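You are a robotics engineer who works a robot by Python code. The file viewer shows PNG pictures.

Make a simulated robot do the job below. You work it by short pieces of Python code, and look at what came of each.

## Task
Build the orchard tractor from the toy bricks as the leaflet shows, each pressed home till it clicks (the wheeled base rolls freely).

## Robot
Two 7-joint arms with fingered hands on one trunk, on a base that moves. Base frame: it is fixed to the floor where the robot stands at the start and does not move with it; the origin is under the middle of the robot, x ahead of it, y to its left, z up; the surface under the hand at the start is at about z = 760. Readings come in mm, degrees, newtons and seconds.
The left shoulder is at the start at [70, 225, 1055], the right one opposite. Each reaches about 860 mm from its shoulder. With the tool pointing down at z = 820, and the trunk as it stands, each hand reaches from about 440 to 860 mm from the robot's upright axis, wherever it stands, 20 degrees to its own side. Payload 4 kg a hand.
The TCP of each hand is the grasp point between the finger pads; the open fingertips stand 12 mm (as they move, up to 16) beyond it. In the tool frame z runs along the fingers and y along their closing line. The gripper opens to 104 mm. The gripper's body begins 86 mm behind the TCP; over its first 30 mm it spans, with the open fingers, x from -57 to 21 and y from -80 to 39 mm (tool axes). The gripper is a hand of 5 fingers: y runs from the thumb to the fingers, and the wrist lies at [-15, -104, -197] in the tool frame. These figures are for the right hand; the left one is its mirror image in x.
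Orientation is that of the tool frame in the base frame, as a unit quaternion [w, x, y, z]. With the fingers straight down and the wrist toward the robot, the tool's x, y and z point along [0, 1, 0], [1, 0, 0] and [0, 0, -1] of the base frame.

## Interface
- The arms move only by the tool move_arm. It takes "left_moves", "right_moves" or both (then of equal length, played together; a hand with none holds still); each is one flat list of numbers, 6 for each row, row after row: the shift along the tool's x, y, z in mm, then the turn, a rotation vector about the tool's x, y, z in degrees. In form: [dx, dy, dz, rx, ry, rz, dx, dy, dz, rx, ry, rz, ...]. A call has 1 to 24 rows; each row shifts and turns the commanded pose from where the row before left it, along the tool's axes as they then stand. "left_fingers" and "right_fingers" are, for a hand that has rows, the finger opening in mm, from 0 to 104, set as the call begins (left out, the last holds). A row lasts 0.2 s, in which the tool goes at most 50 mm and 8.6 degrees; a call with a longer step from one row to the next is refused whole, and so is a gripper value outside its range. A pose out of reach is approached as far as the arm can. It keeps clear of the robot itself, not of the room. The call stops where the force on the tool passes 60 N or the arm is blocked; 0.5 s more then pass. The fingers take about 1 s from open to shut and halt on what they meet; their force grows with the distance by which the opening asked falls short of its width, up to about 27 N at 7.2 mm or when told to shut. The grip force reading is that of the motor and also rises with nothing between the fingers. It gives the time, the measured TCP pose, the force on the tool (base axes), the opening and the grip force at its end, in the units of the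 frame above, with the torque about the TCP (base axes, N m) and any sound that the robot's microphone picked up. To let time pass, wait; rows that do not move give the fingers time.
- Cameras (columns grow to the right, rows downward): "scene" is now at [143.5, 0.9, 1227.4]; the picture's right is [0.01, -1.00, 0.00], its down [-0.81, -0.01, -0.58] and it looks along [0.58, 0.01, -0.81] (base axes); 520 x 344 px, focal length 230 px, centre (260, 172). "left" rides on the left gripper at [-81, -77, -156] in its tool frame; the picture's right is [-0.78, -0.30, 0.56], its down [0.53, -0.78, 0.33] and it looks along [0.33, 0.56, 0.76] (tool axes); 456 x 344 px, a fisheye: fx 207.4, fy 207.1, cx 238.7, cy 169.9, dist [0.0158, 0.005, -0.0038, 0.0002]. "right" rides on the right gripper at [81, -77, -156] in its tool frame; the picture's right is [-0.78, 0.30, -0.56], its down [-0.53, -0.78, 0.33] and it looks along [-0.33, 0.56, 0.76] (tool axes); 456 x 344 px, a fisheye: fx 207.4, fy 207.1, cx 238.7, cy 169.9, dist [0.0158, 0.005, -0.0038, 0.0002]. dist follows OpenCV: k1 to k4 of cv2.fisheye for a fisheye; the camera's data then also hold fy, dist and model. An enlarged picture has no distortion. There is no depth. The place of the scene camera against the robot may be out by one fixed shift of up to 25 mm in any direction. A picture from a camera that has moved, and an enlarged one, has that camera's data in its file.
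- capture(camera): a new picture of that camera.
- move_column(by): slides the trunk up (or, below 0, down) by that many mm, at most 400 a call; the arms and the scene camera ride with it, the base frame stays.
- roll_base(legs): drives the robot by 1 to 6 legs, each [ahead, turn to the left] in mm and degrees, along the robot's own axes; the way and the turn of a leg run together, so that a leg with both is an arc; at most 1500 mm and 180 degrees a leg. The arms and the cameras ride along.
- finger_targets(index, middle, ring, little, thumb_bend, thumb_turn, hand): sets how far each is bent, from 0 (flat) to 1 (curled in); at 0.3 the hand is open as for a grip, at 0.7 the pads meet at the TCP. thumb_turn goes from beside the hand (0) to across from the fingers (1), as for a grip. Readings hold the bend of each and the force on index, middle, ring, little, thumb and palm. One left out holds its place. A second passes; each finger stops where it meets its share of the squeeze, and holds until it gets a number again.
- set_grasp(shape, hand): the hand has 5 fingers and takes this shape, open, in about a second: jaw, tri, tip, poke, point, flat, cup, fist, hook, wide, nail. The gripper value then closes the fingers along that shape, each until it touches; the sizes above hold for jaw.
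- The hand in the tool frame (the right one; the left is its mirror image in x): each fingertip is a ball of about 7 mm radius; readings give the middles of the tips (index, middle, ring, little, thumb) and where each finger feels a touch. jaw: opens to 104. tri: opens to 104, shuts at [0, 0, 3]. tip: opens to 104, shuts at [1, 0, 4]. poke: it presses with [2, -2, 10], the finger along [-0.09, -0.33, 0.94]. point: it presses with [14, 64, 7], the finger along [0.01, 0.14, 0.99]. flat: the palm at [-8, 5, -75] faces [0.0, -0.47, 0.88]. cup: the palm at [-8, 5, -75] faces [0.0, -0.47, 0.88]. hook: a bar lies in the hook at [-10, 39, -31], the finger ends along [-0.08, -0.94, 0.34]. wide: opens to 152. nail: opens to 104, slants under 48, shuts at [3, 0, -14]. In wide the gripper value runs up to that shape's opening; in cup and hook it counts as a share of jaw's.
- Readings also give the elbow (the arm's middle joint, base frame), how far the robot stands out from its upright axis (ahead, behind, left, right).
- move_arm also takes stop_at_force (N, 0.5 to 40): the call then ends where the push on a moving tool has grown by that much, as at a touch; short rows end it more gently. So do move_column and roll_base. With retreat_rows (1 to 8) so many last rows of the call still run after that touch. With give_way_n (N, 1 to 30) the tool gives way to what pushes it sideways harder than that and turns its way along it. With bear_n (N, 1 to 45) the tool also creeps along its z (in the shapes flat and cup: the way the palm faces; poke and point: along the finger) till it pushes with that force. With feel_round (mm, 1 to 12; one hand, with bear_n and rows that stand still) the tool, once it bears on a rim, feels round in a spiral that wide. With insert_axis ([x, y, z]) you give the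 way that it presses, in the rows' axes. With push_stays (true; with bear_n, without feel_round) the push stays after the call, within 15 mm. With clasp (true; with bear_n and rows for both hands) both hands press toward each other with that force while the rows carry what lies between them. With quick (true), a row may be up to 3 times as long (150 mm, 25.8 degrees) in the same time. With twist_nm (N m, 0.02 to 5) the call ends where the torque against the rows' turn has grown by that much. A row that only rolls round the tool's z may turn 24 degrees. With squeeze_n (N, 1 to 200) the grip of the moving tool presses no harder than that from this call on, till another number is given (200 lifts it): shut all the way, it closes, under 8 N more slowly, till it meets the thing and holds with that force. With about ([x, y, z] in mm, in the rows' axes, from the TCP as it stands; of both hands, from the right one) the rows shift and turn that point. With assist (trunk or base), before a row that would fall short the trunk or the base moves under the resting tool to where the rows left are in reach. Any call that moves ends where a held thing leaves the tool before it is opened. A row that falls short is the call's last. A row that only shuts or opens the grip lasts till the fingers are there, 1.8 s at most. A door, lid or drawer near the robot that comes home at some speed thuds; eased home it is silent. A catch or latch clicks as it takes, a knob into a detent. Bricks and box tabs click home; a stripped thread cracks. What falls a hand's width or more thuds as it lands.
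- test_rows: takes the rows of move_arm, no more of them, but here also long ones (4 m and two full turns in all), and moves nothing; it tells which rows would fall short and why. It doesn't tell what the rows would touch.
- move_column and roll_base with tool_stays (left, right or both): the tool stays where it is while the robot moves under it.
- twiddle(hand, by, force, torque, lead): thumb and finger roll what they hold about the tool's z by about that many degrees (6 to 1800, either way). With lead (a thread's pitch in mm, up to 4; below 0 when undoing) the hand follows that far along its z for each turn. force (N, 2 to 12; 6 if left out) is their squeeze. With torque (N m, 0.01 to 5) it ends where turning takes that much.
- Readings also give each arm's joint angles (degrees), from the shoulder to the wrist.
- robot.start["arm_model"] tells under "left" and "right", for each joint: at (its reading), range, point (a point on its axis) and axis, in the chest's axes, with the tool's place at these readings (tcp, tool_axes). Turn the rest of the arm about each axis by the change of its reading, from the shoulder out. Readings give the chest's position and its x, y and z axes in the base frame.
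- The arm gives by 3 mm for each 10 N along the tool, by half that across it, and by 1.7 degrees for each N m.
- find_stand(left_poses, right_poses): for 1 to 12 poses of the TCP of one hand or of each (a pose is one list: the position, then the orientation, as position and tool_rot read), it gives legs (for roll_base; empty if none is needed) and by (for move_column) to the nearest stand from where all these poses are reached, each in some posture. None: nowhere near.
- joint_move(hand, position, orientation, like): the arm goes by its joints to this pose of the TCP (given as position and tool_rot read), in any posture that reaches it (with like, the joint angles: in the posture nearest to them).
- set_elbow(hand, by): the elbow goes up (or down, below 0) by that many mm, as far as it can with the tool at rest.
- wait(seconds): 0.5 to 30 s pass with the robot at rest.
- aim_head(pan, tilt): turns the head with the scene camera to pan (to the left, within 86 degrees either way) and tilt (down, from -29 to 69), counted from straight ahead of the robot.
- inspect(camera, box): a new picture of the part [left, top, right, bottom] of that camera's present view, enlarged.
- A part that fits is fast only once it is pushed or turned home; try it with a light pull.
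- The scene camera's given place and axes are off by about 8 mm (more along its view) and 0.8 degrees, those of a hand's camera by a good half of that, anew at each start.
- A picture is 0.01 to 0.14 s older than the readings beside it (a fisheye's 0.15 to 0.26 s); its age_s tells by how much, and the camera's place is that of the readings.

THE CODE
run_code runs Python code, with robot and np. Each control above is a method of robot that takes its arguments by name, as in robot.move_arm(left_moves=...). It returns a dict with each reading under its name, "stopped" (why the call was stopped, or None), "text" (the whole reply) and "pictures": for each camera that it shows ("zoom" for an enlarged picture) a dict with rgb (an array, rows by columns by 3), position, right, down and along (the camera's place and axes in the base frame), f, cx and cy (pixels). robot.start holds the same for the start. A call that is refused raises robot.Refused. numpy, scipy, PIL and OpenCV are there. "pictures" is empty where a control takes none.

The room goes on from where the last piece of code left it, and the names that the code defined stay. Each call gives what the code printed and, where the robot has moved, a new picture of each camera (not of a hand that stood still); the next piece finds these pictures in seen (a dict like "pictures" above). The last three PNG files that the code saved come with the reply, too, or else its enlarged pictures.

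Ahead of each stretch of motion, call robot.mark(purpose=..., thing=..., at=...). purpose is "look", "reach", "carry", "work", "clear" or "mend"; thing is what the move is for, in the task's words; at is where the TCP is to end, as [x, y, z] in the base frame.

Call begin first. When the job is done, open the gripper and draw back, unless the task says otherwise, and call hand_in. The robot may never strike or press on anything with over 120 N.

Request:
begin()

```text
The code runs in /workdir/runs/start0.
t: 0.0
left_position: [513.8, 163.5, 1040.3]
left_tool_rot: [-0.001, 0.707, 0.707, 0.001]
left_wrist_force: [-0.4, 0.2, -1.3]
left_torque: [0.02, 0.0, -0.02]
left_finger_gap: 103.7
left_gripper_force: 0.1
left_shape: jaw
left_bend: [0.3, 0.3, 0.3, 0.3, 0.3, 0.97]
left_finger forces: [0.0, 0.0, 0.0, 0.1, 0.0, 0.1]
left_fingertips: [[-7.1, 57.4, 3.4], [10.8, 59.3, 4.3], [28.3, 58.8, -0.2], [42.7, 56.6, -18.3], [-0.7, -58.7, 1.9]]
left_joint angles: [83.2, 35.8, -44.9, 112.8, 61.6, -115.2, 56.5]
left_elbow: [348.0, 407.4, 1038.2]
right_position: [517.7, -304.6, 1012.2]
right_tool_rot: [0.0, 0.707, 0.707, 0.0]
right_wrist_force: [-0.2, 0.1, 0.1]
right_torque: [0.02, 0.02, -0.02]
right_finger_gap: 103.5
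right_gripper_force: 0.0
right_shape: jaw
right_bend: [0.3, 0.3, 0.3, 0.3, 0.3, 0.97]
right_finger forces: [0.1, 0.0, 0.0, 0.0, 0.1, 0.0]
right_fingertips: [[6.2, 57.5, 2.7], [-10.5, 58.7, 3.4], [-27.4, 59.1, 0.2], [-43.4, 57.8, -18.5], [0.8, -58.3, 2.3]]
right_joint angles: [62.2, 46.0, -18.6, 112.8, 56.2, -115.1, 32.3]
right_elbow: [286.9, -458.0, 961.3]
trunk travel left (down, up): [-550.0, 390.0]
robot x, y, heading: [-3.1, -4.2, 0.1]
stands out: [593.0, 270.0, 484.0, 538.0]
chest position: [0.0, -1.2, 1054.3]
chest axes: [[1.0, 0.0, -0.0002], [0.0, 1.0, 0.0], [0.0002, 0.0, 1.0]]
head pan, tilt: [0.6, 54.4]
at 0 s; pictures: scene, right, left
```

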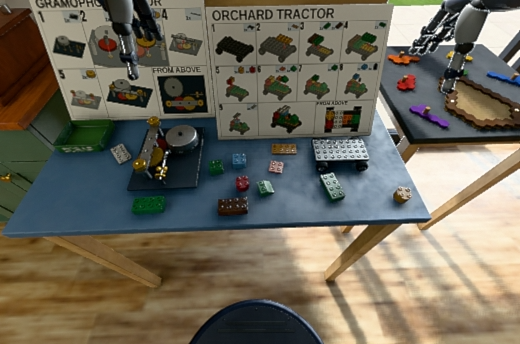

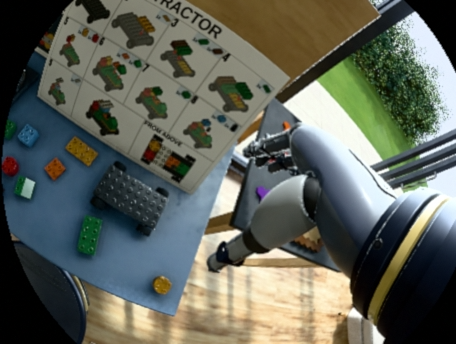

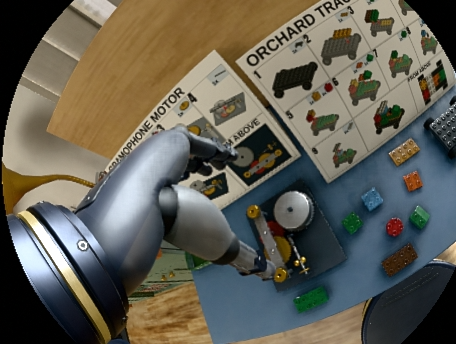

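```python
from PIL import Image
print(robot.start.keys())
for k,v in robot.start['pictures'].items():
    print(k,{a:b for a,b in v.items() if a!='rgb'})
r=robot.inspect(camera='scene',box=[205,0,395,145])
r=robot.inspect(camera='scene',box=[195,130,315,220])
r=robot.inspect(camera='scene',box=[300,125,420,215])
print(r['text'])
print({a:b for a,b in r['pictures']['zoom'].items() if a!='rgb'}, r['pictures']['zoom']['rgb'].shape)
```

```text
dict_keys(['stopped', 'text', 't', 'left_position', 'left_tool_rot', 'left_wrist_force', 'left_torque', 'left_finger_gap', 'left_gripper_force', 'left_shape', 'left_bend', 'left_finger forces', 'left_fingertips', 'left_joint angles', 'left_elbow', 'right_position', 'right_tool_rot', 'right_wrist_force', 'right_torque', 'right_finger_gap', 'right_gripper_force', 'right_shape', 'right_bend', 'right_finger forces', 'right_fingertips', 'right_joint angles', 'right_elbow', 'trunk travel left (down, up)', 'robot x, y, heading', 'stands out', 'chest position', 'chest axes', 'head pan, tilt', 'pictures', 'arm_model'])
scene {'position': array([1.4350e+02, 9.0000e-01, 1.2274e+03]), 'right': array([ 0.011 , -0.9999,  0.    ]), 'down': array([-0.8131, -0.0089, -0.582 ]), 'along': array([ 0.582 ,  0.0064, -0.8132]), 'f': 230.0, 'cx': 260.0, 'cy': 172.0, 'age_s': 0.047}
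right {'position': array([ 440. , -223.7, 1167.9]), 'right': array([ 0.2966, -0.7759,  0.5567]), 'down': array([-0.7772, -0.535 , -0.3315]), 'along': array([ 0.5551, -0.3344, -0.7617]), 'f': 207.4, 'cx': 238.7, 'cy': 169.9, 'fy': 207.1, 'dist': array([ 0.0158,  0.005 , -0.0038,  0.0002]), 'model': 'fisheye', 'age_s': 0.249}
left {'position': array([ 436.1,   82.7, 1196. ]), 'right': array([-0.2951, -0.7775, -0.5554]), 'down': array([-0.7775,  0.5333, -0.3333]), 'along': array([ 0.5554,  0.3334, -0.7618]), 'f': 207.4, 'cx': 238.7, 'cy': 169.9, 'fy': 207.1, 'dist': array([ 0.0158,  0.005 , -0.0038,  0.0002]), 'model': 'fisheye', 'age_s': 0.252}
3.82 times; it has an f, cx and cy of its own
{'position': array([1.4350e+02, 9.0000e-01, 1.2274e+03]), 'right': array([ 0.011 , -0.9999,  0.    ]), 'down': array([-0.8131, -0.0089, -0.582 ]), 'along': array([ 0.582 ,  0.0064, -0.8132]), 'f': 879.2, 'cx': -122.2, 'cy': 179.6, 'age_s': 0.047} (344, 520, 3)
at 0 s; pictures: 002_zoom.png, 003_zoom.png, 004_zoom.png
```

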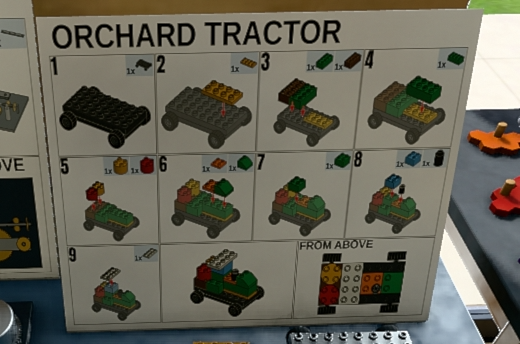

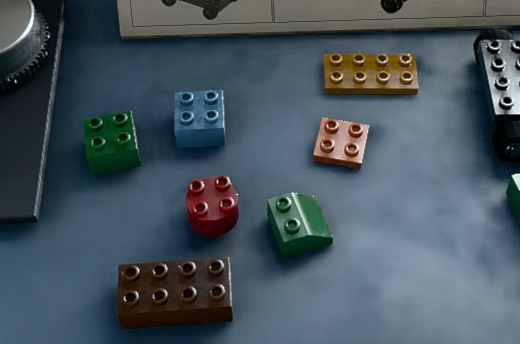

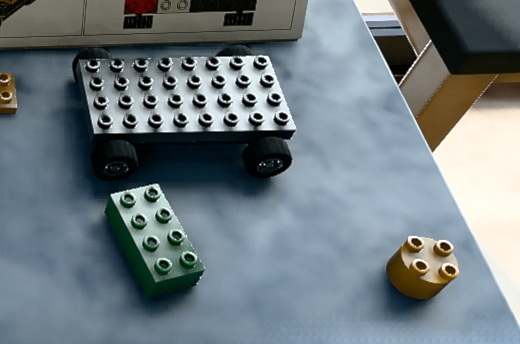

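```python
import os
print(os.getcwd())
def zoom(cam,box,name=None,scale=2):
    r=robot.inspect(camera=cam,box=[int(b) for b in box]); p=r['pictures']['zoom']
    if name:
        im=Image.fromarray(p['rgb']); im=im.resize((im.width*scale,im.height*scale),Image.LANCZOS); im.save(name)
    return p
z1=zoom('scene',[212,20,302,64],'a1.png',3)
z2=zoom('scene',[298,20,388,64],'a2.png',3)
z3=zoom('scene',[212,58,302,104],'a3.png',3)
```

```text
/workdir/runs/start0
at 0 s; pictures: a1.png, a2.png, a3.png
```

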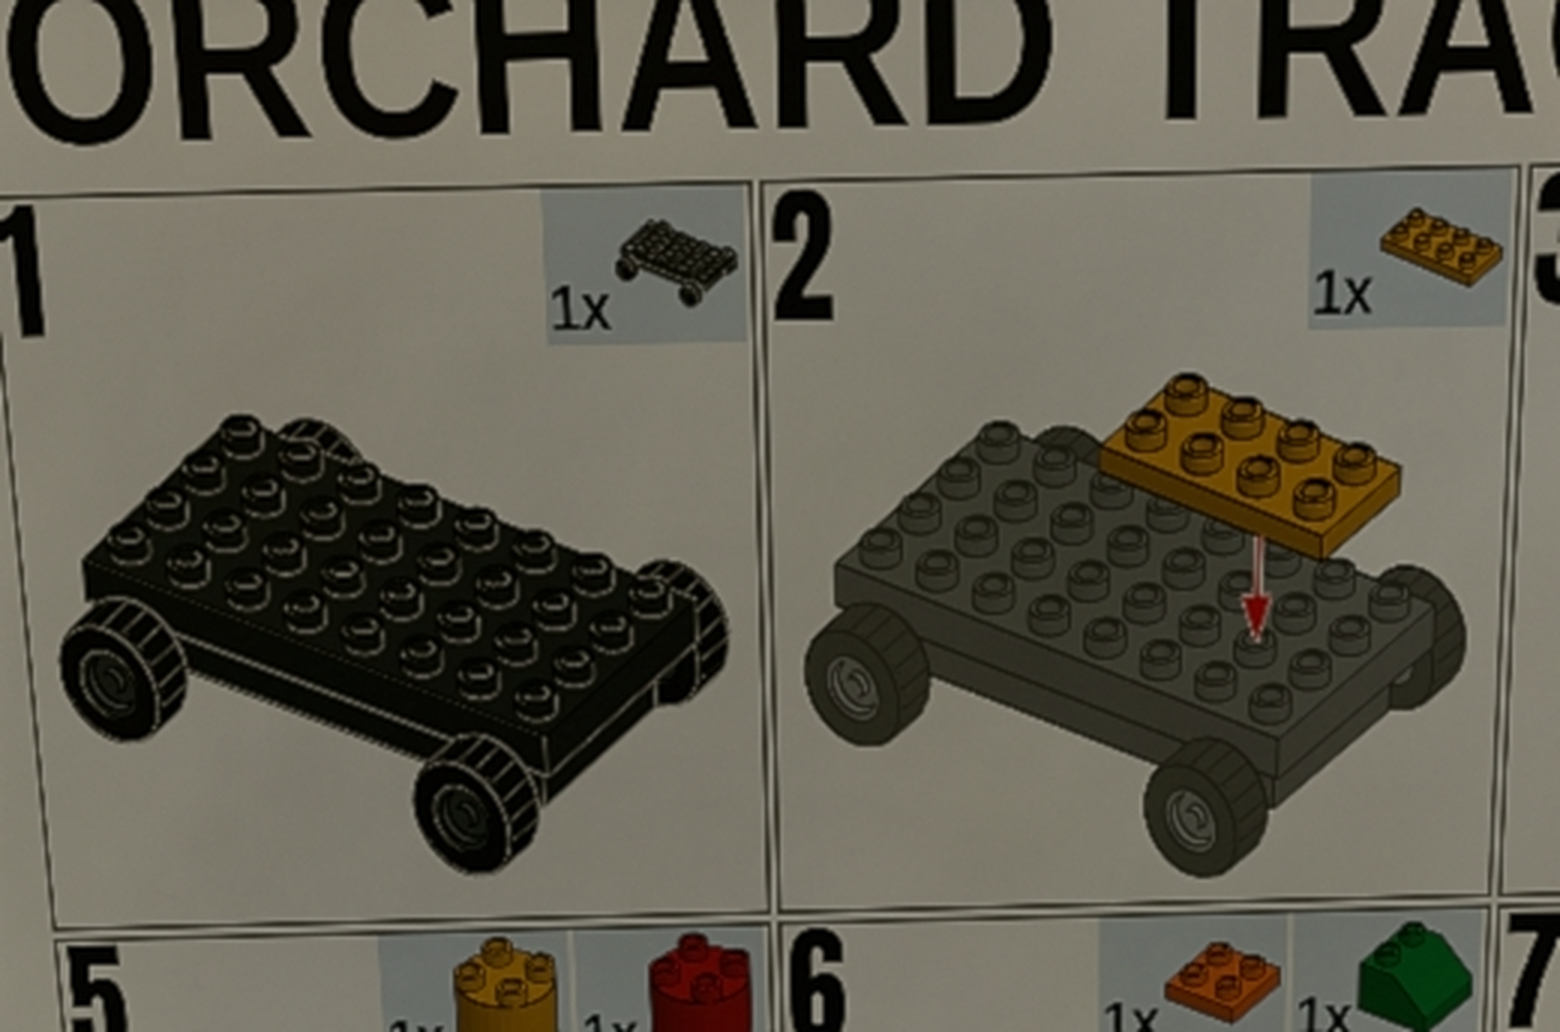

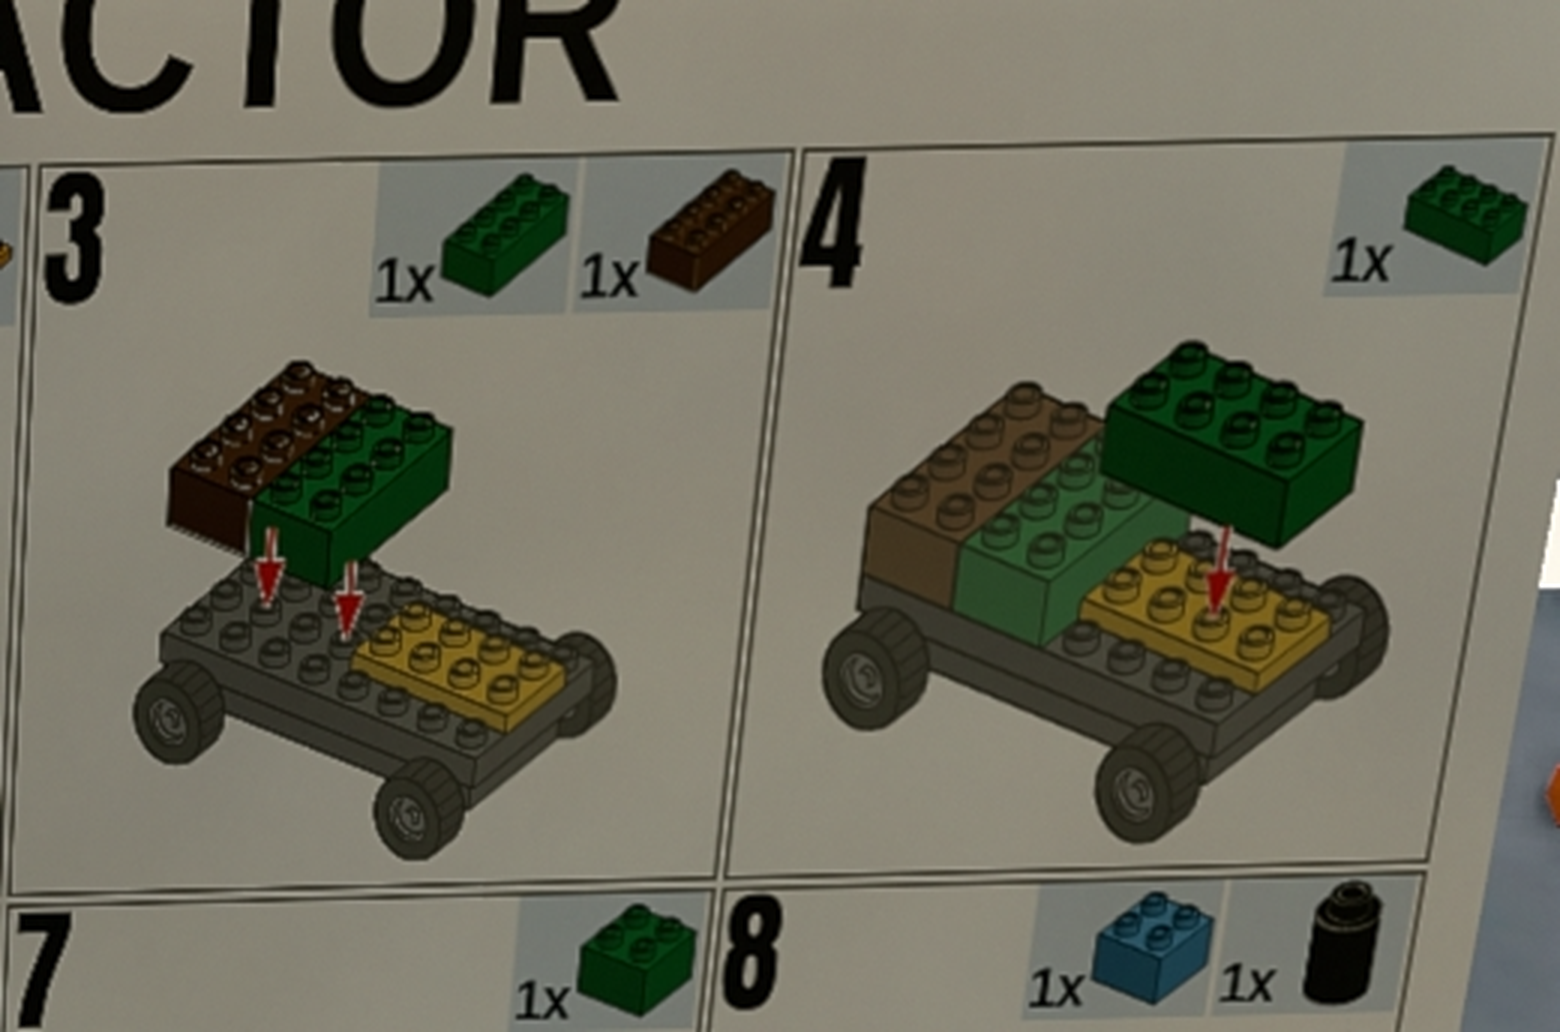

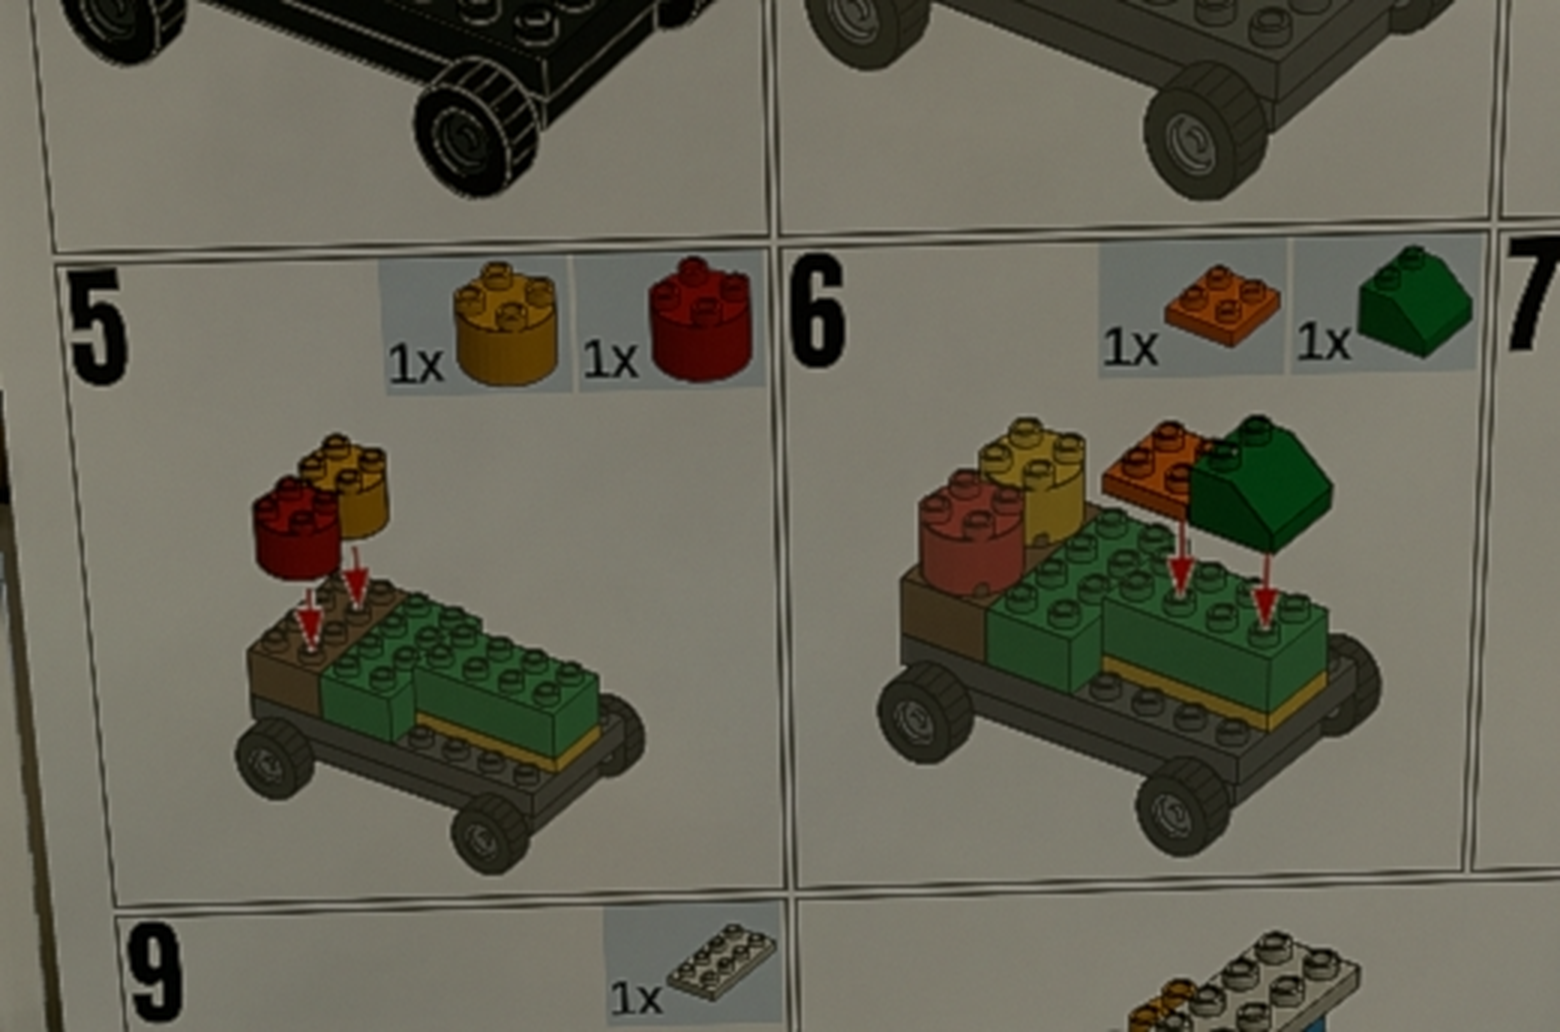

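```python
z4=zoom('scene',[296,58,382,104],'a4.png',3)
z5=zoom('scene',[216,94,302,140],'a5.png',3)
z6=zoom('scene',[296,92,382,140],'a6.png',3)
```

```text
at 0 s; pictures: a4.png, a5.png, a6.png
```

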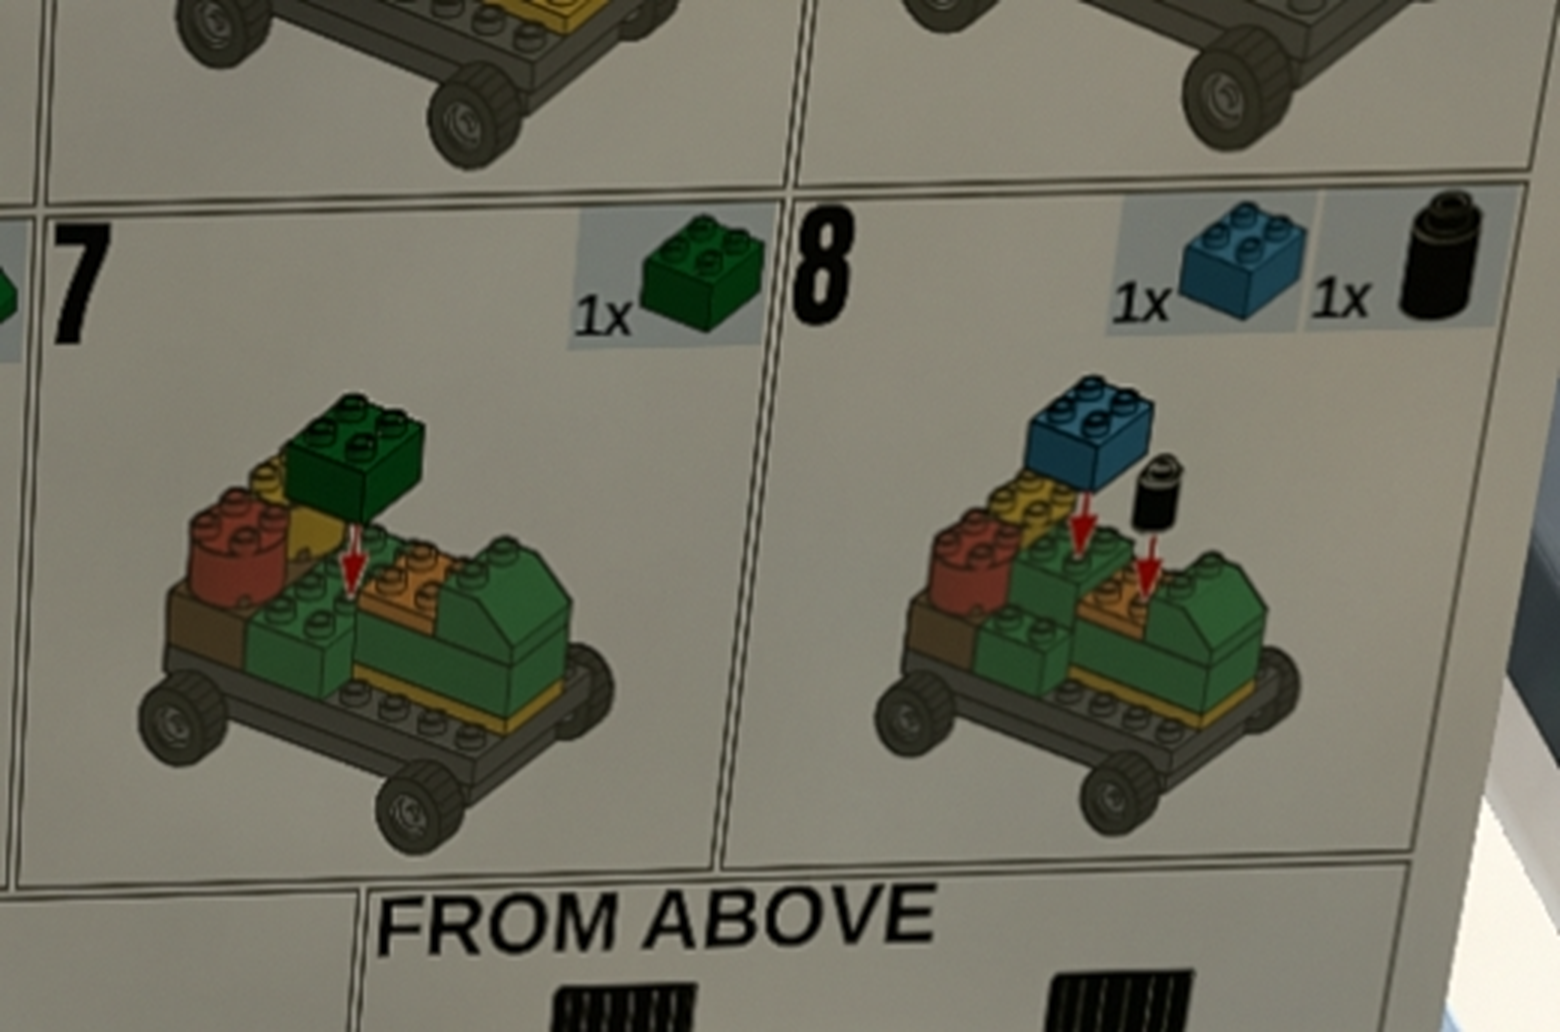

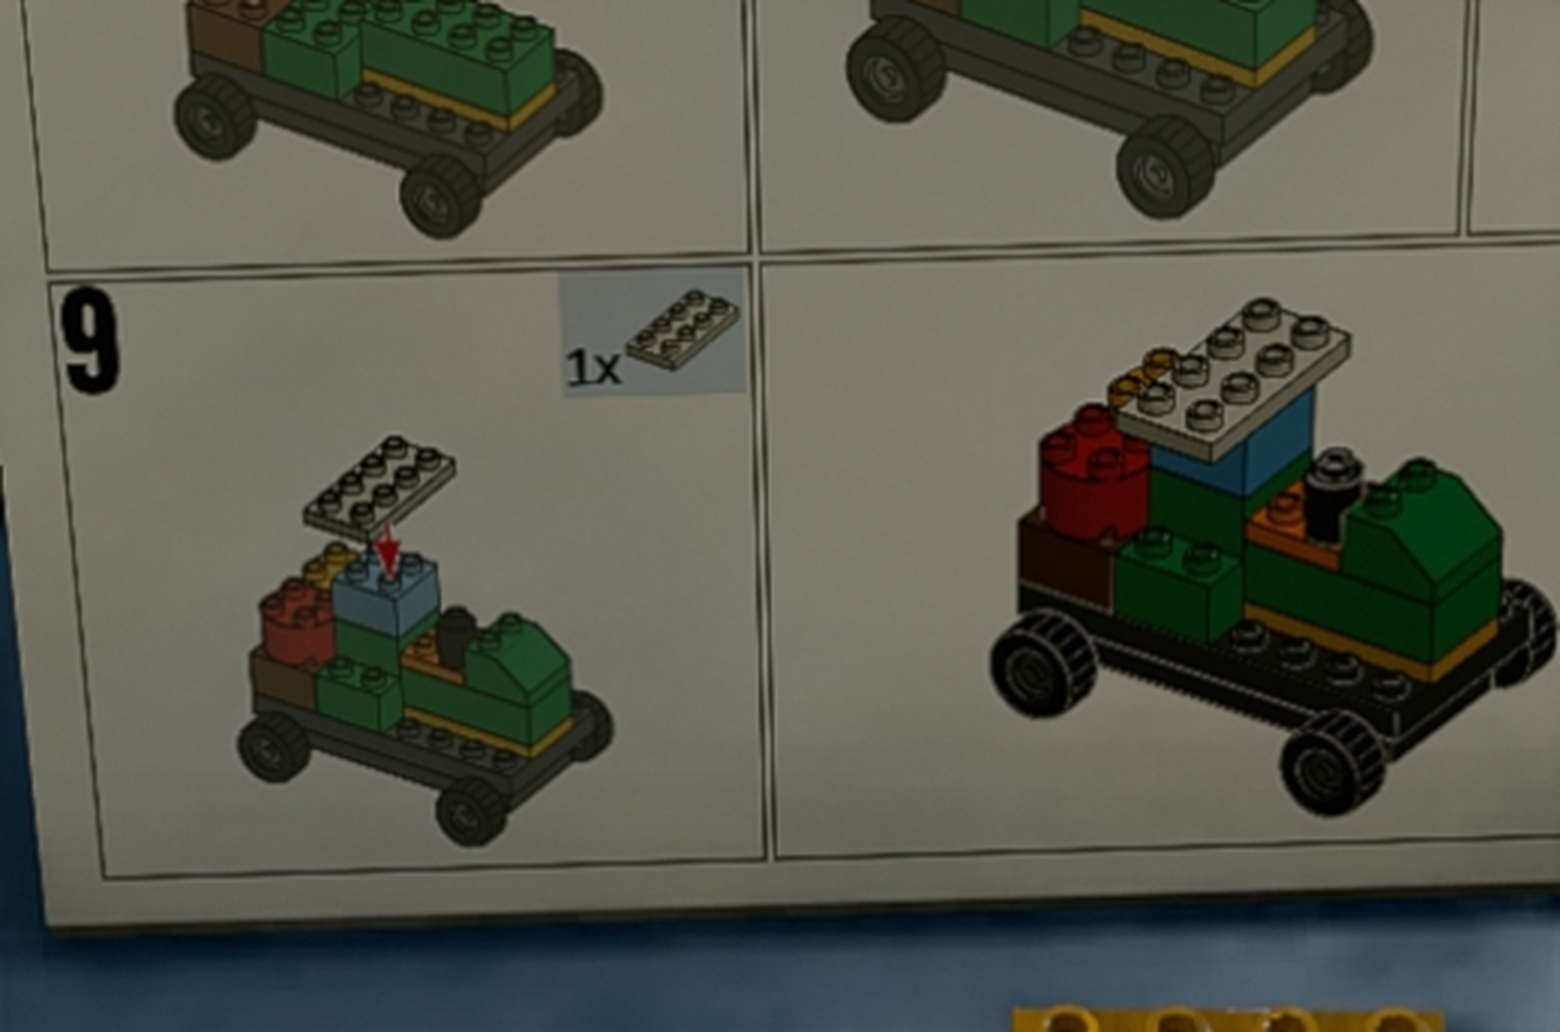

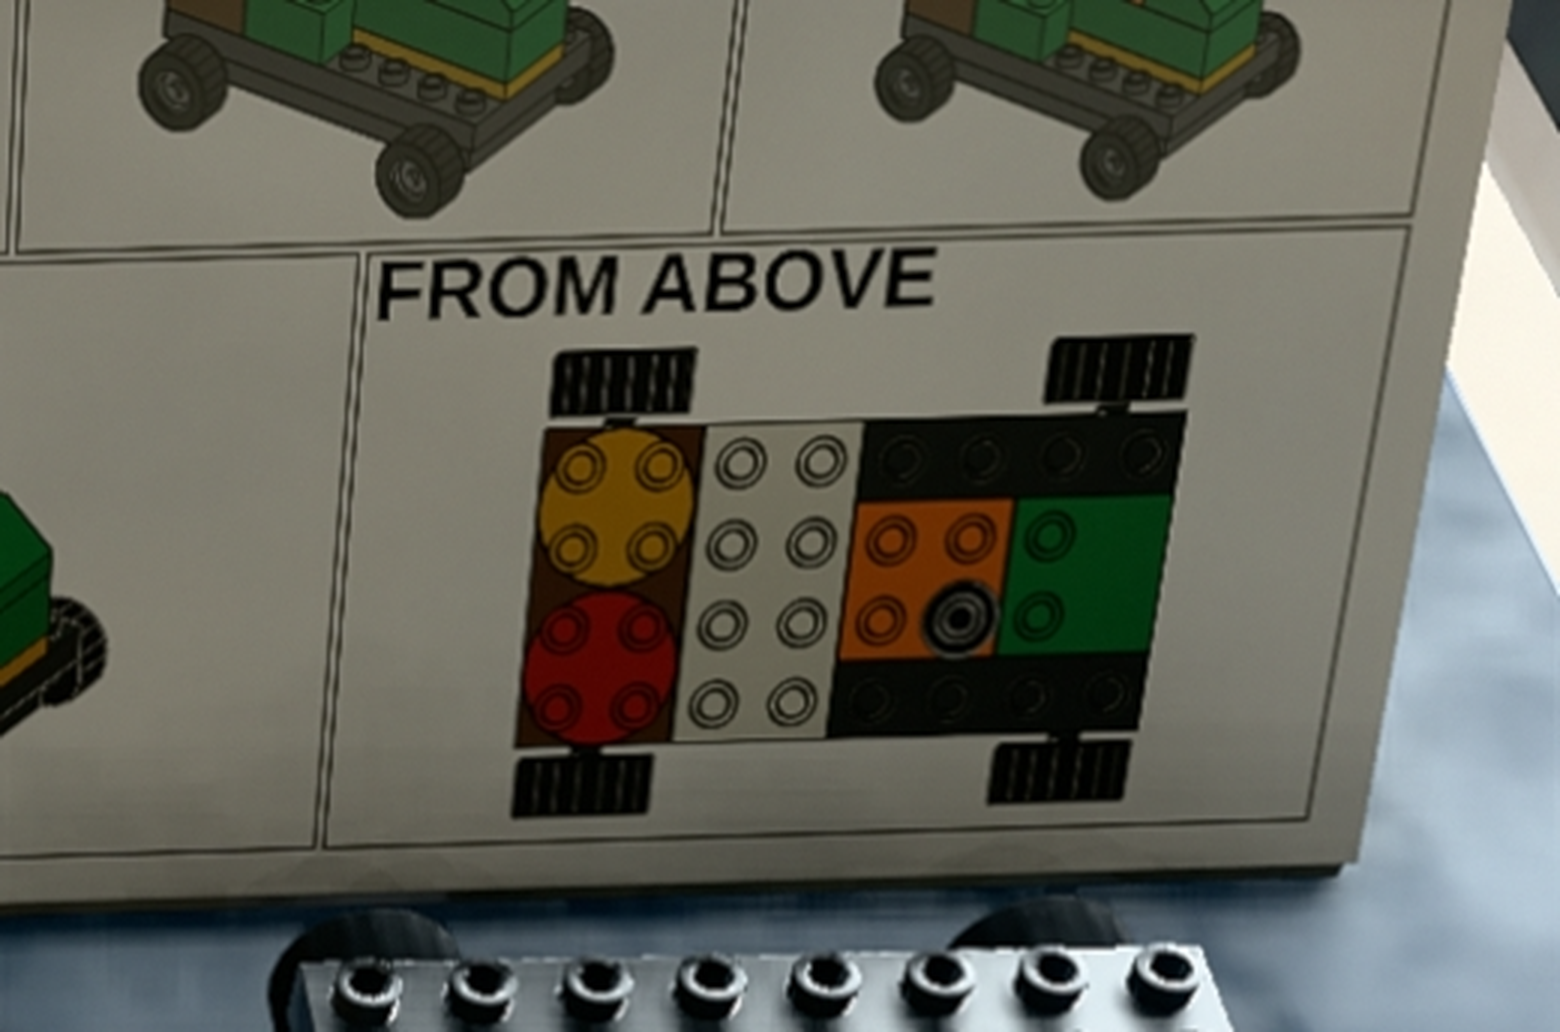

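```python
z=zoom('scene',[40,105,160,185],'a1.png',2)
z=zoom('scene',[110,110,230,190],'a2.png',2)
z=zoom('scene',[100,160,220,240],'a3.png',2)
```

```text
at 0 s; pictures: a1.png, a2.png, a3.png
```

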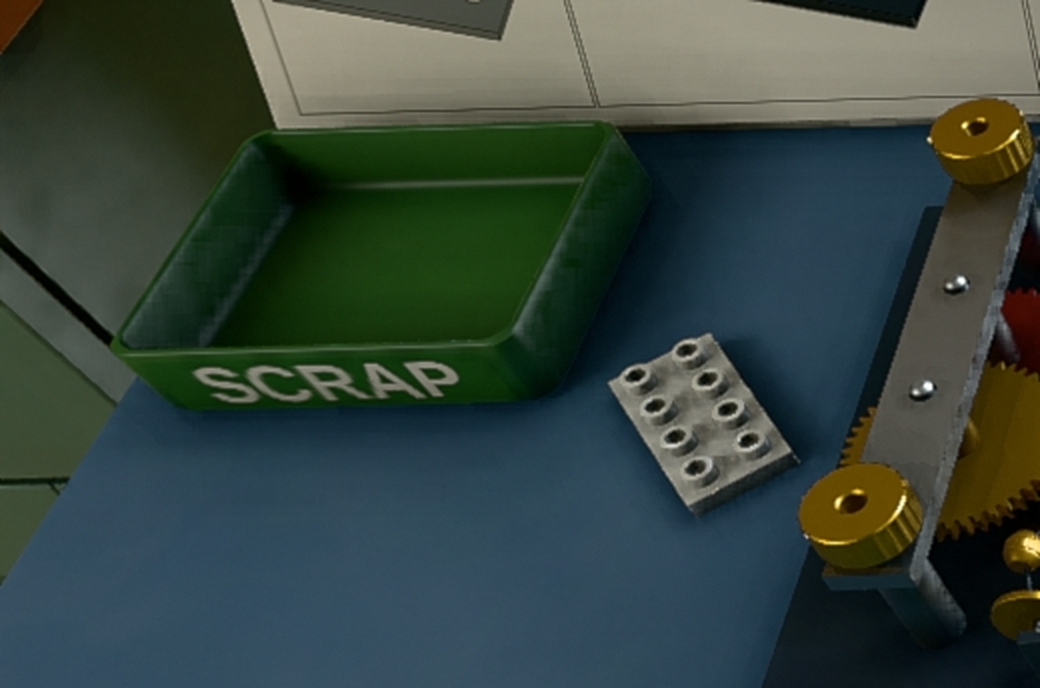

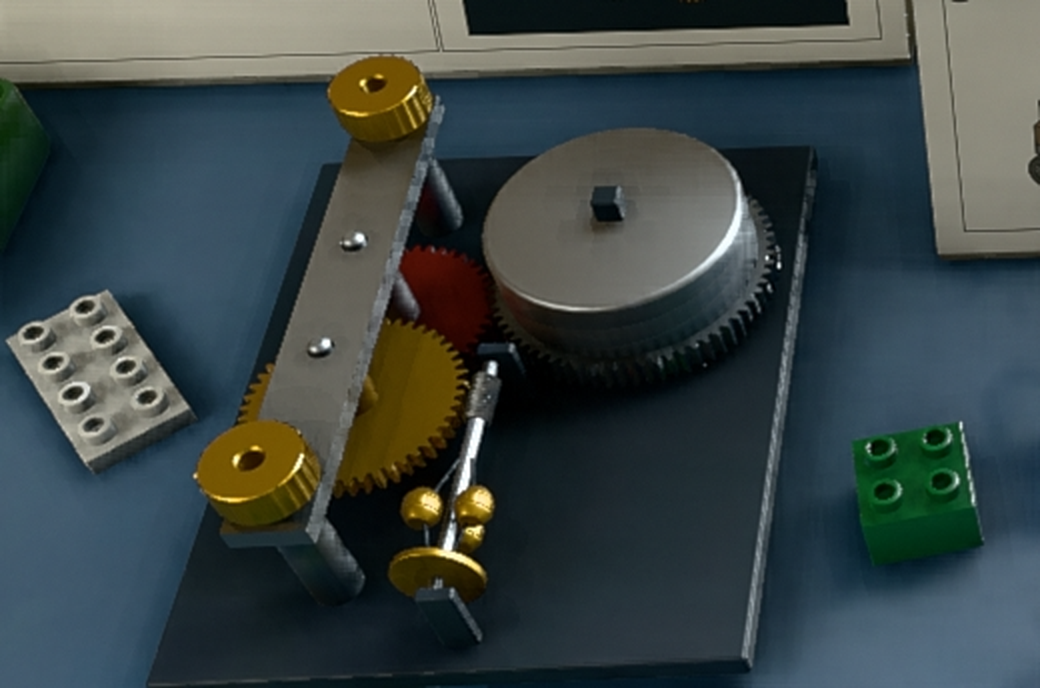

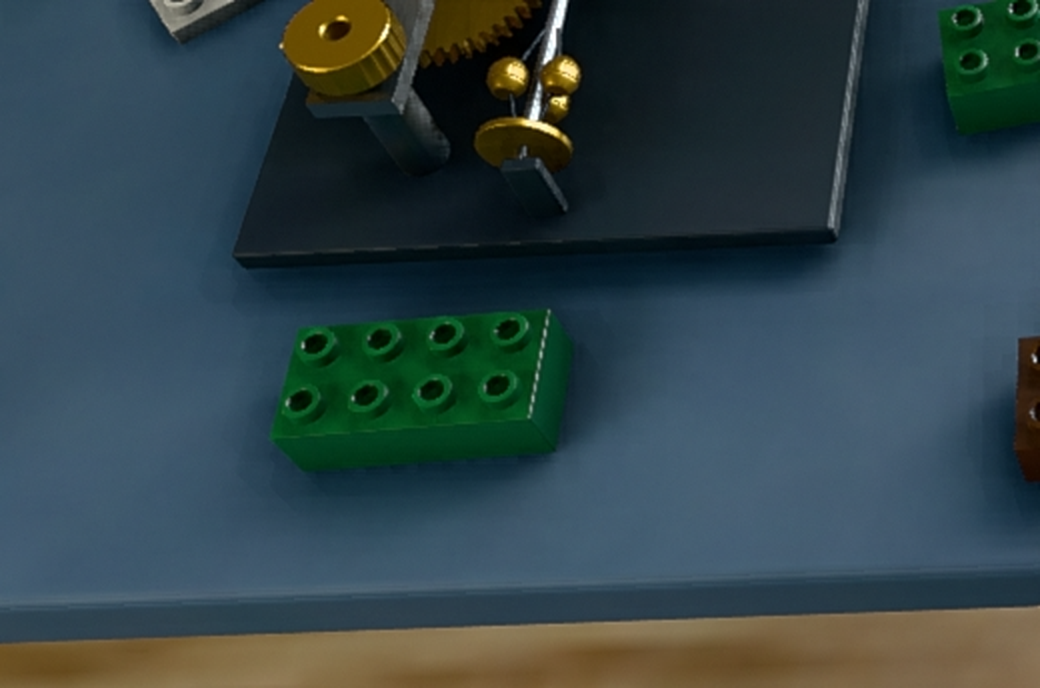

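```python
z=zoom('left',[170,160,370,330],'a1.png',2)
z=zoom('right',[0,110,220,330],'a2.png',2)
r=robot.capture(camera='scene'); Image.fromarray(r['pictures']['scene']['rgb']).resize((1560,1032),Image.LANCZOS).save('a3.png')
```

```text
at 0 s; pictures: a1.png, a2.png, a3.png
```

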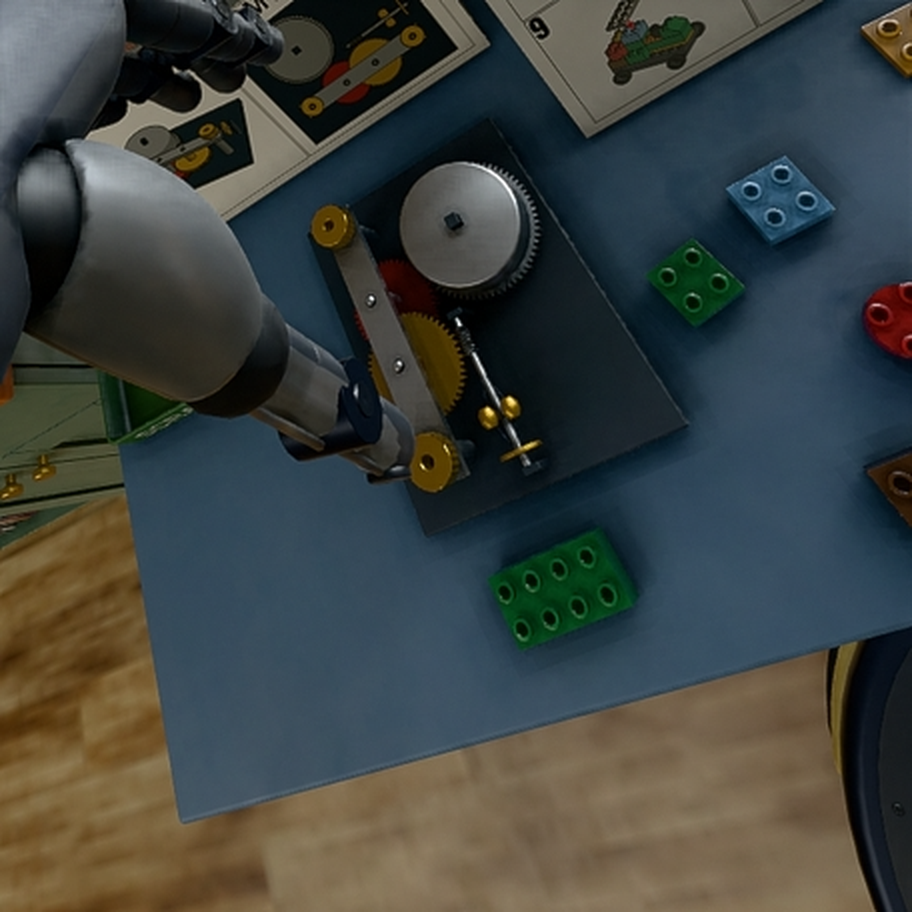

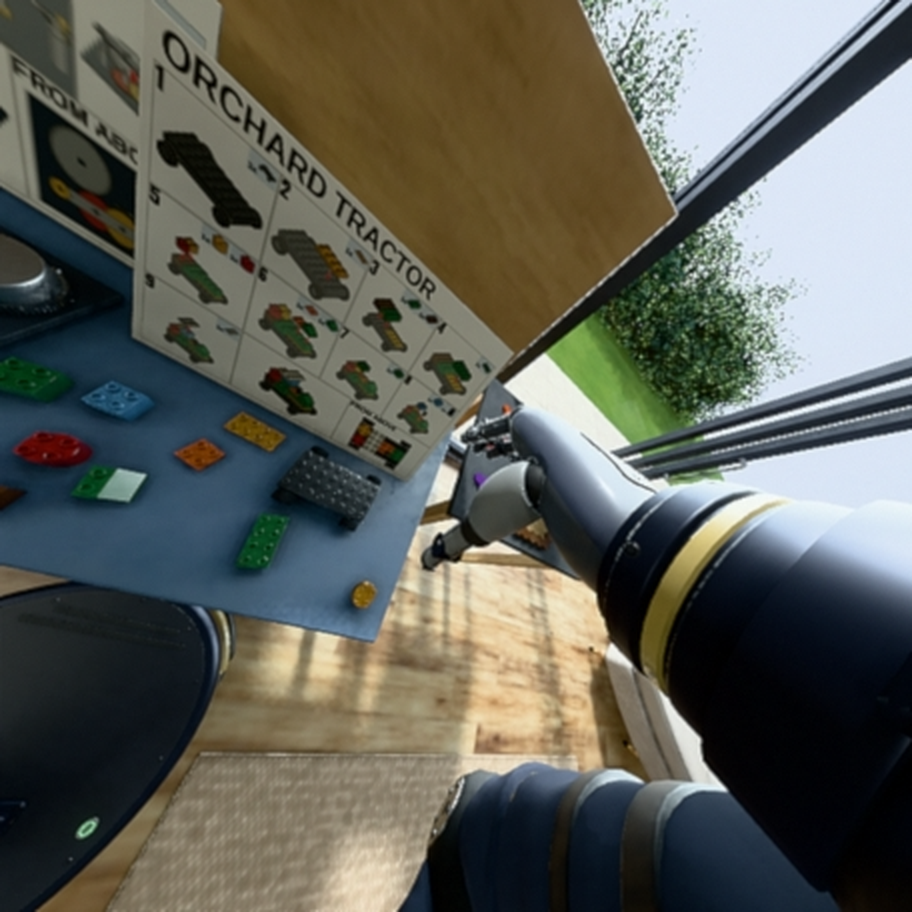

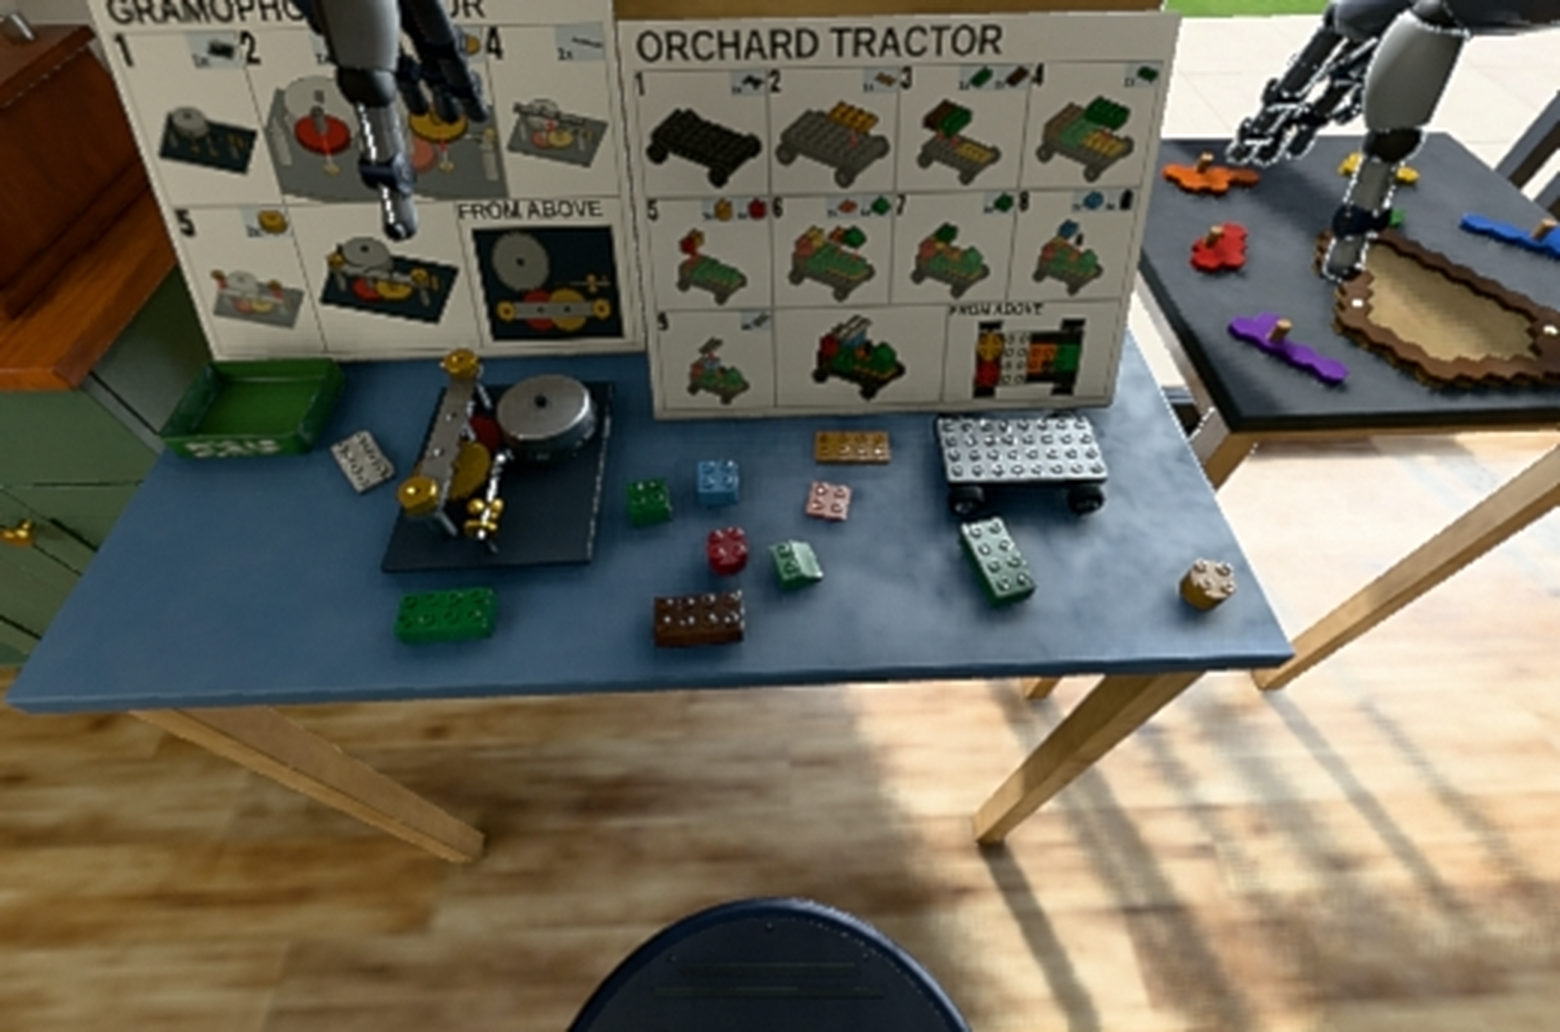

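```python
import cv2
from scipy.spatial.transform import Rotation as Rot
np.set_printoptions(precision=2,suppress=True,linewidth=150)
def ray(p,u,v):
    fx=p['f']; fy=p.get('fy',fx)
    x=(u-p['cx'])/fx; y=(v-p['cy'])/fy
    if p.get('model')=='fisheye':
        td=np.hypot(x,y); k=p['dist']; t=td
        for i in range(20):
            t=td/(1+k[0]*t**2+k[1]*t**4+k[2]*t**6+k[3]*t**8)
        s=np.sin(t)/max(td,1e-9)
        d=p['right']*x*s+p['down']*y*s+p['along']*np.cos(t)
    else:
        d=p['right']*x+p['down']*y+p['along']
    return d/np.linalg.norm(d)
def onz(p,u,v,z):
    d=ray(p,u,v); return p['position']+d*(z-p['position'][2])/d[2]
def proj(p,X):
    X=np.atleast_2d(np.array(X,float))-p['position']
    x=X@p['right']; y=X@p['down']; z=X@p['along']
    if p.get('model')=='fisheye':
        r=np.hypot(x,y); t=np.arctan2(r,z); k=p['dist']
        td=t*(1+k[0]*t**2+k[1]*t**4+k[2]*t**6+k[3]*t**8)
        return np.stack([p['cx']+p['f']*td*x/r,p['cy']+p['fy']*td*y/r],1)
    return np.stack([p['cx']+p['f']*x/z,p['cy']+p.get('fy',p['f'])*y/z],1)
S=robot.start['pictures']['scene']
pts={'tabFL':(8,705,760),'tabFR':(1292,655,760),'leafL':(655,420,760),'leafR':(1112,408,760),'leaf2L':(215,360,760),'leaf2R':(645,352,760),
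'baseBL':(936,418,800),'baseBR':(1090,414,800),'baseFL':(947,482,800),'baseFR':(1109,478,800),
'yplate':(852,445,768),'orange':(829,498,768),'blue':(718,475,780),'g22':(648,495,780),'red':(727,543,780),'slope':(795,558,780),'brown':(698,610,780),'g24a':(996,555,780),'g24b':(446,608,780),'yround':(1213,577,780),'white':(362,458,768),
'motorFL':(383,570,765),'motorFR':(590,560,765),'motorBR':(613,383,765)}
for k,(u,v,z) in pts.items(): print(k,onz(S,u/3,v/3,z))
z=zoom('scene',[110,110,170,170],'a1.png',2)
z=zoom('left',[210,180,290,260],'a2.png',2)
z=zoom('scene',[170,105,250,160],'a3.png',2)
```

```text
tabFL [310.24 540.42 760.  ]
tabFR [ 357.68 -369.5   760.  ]
leafL [585.95 121.4  760.  ]
leafR [ 606.02 -305.47  760.  ]
leaf2L [662.47 568.11 760.  ]
leaf2R [678.94 142.29 760.  ]
baseBL [ 553.02 -126.87  800.  ]
baseBR [ 559.13 -258.61  800.  ]
baseFL [ 483.85 -127.22  800.  ]
baseFR [ 489.31 -256.19  800.  ]
yplate [550.15 -58.27 768.  ]
orange [491.2  -36.16 768.  ]
blue [505.12  56.51 780.  ]
g22 [483.56 112.24 780.  ]
red [437.5   45.24 780.  ]
slope [424.37  -7.47 780.  ]
brown [379.07  63.07 780.  ]
g24a [ 428.77 -161.5   780.  ]
g24b [378.68 246.61 780.  ]
yround [ 411.02 -320.87  780.  ]
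white [530.41 369.3  768.  ]
motorFL [419.21 313.75 765.  ]
motorFR [430.15 153.8  765.  ]
motorBR [629.02 165.88 765.  ]
at 0 s; pictures: a1.png, a2.png, a3.png
```

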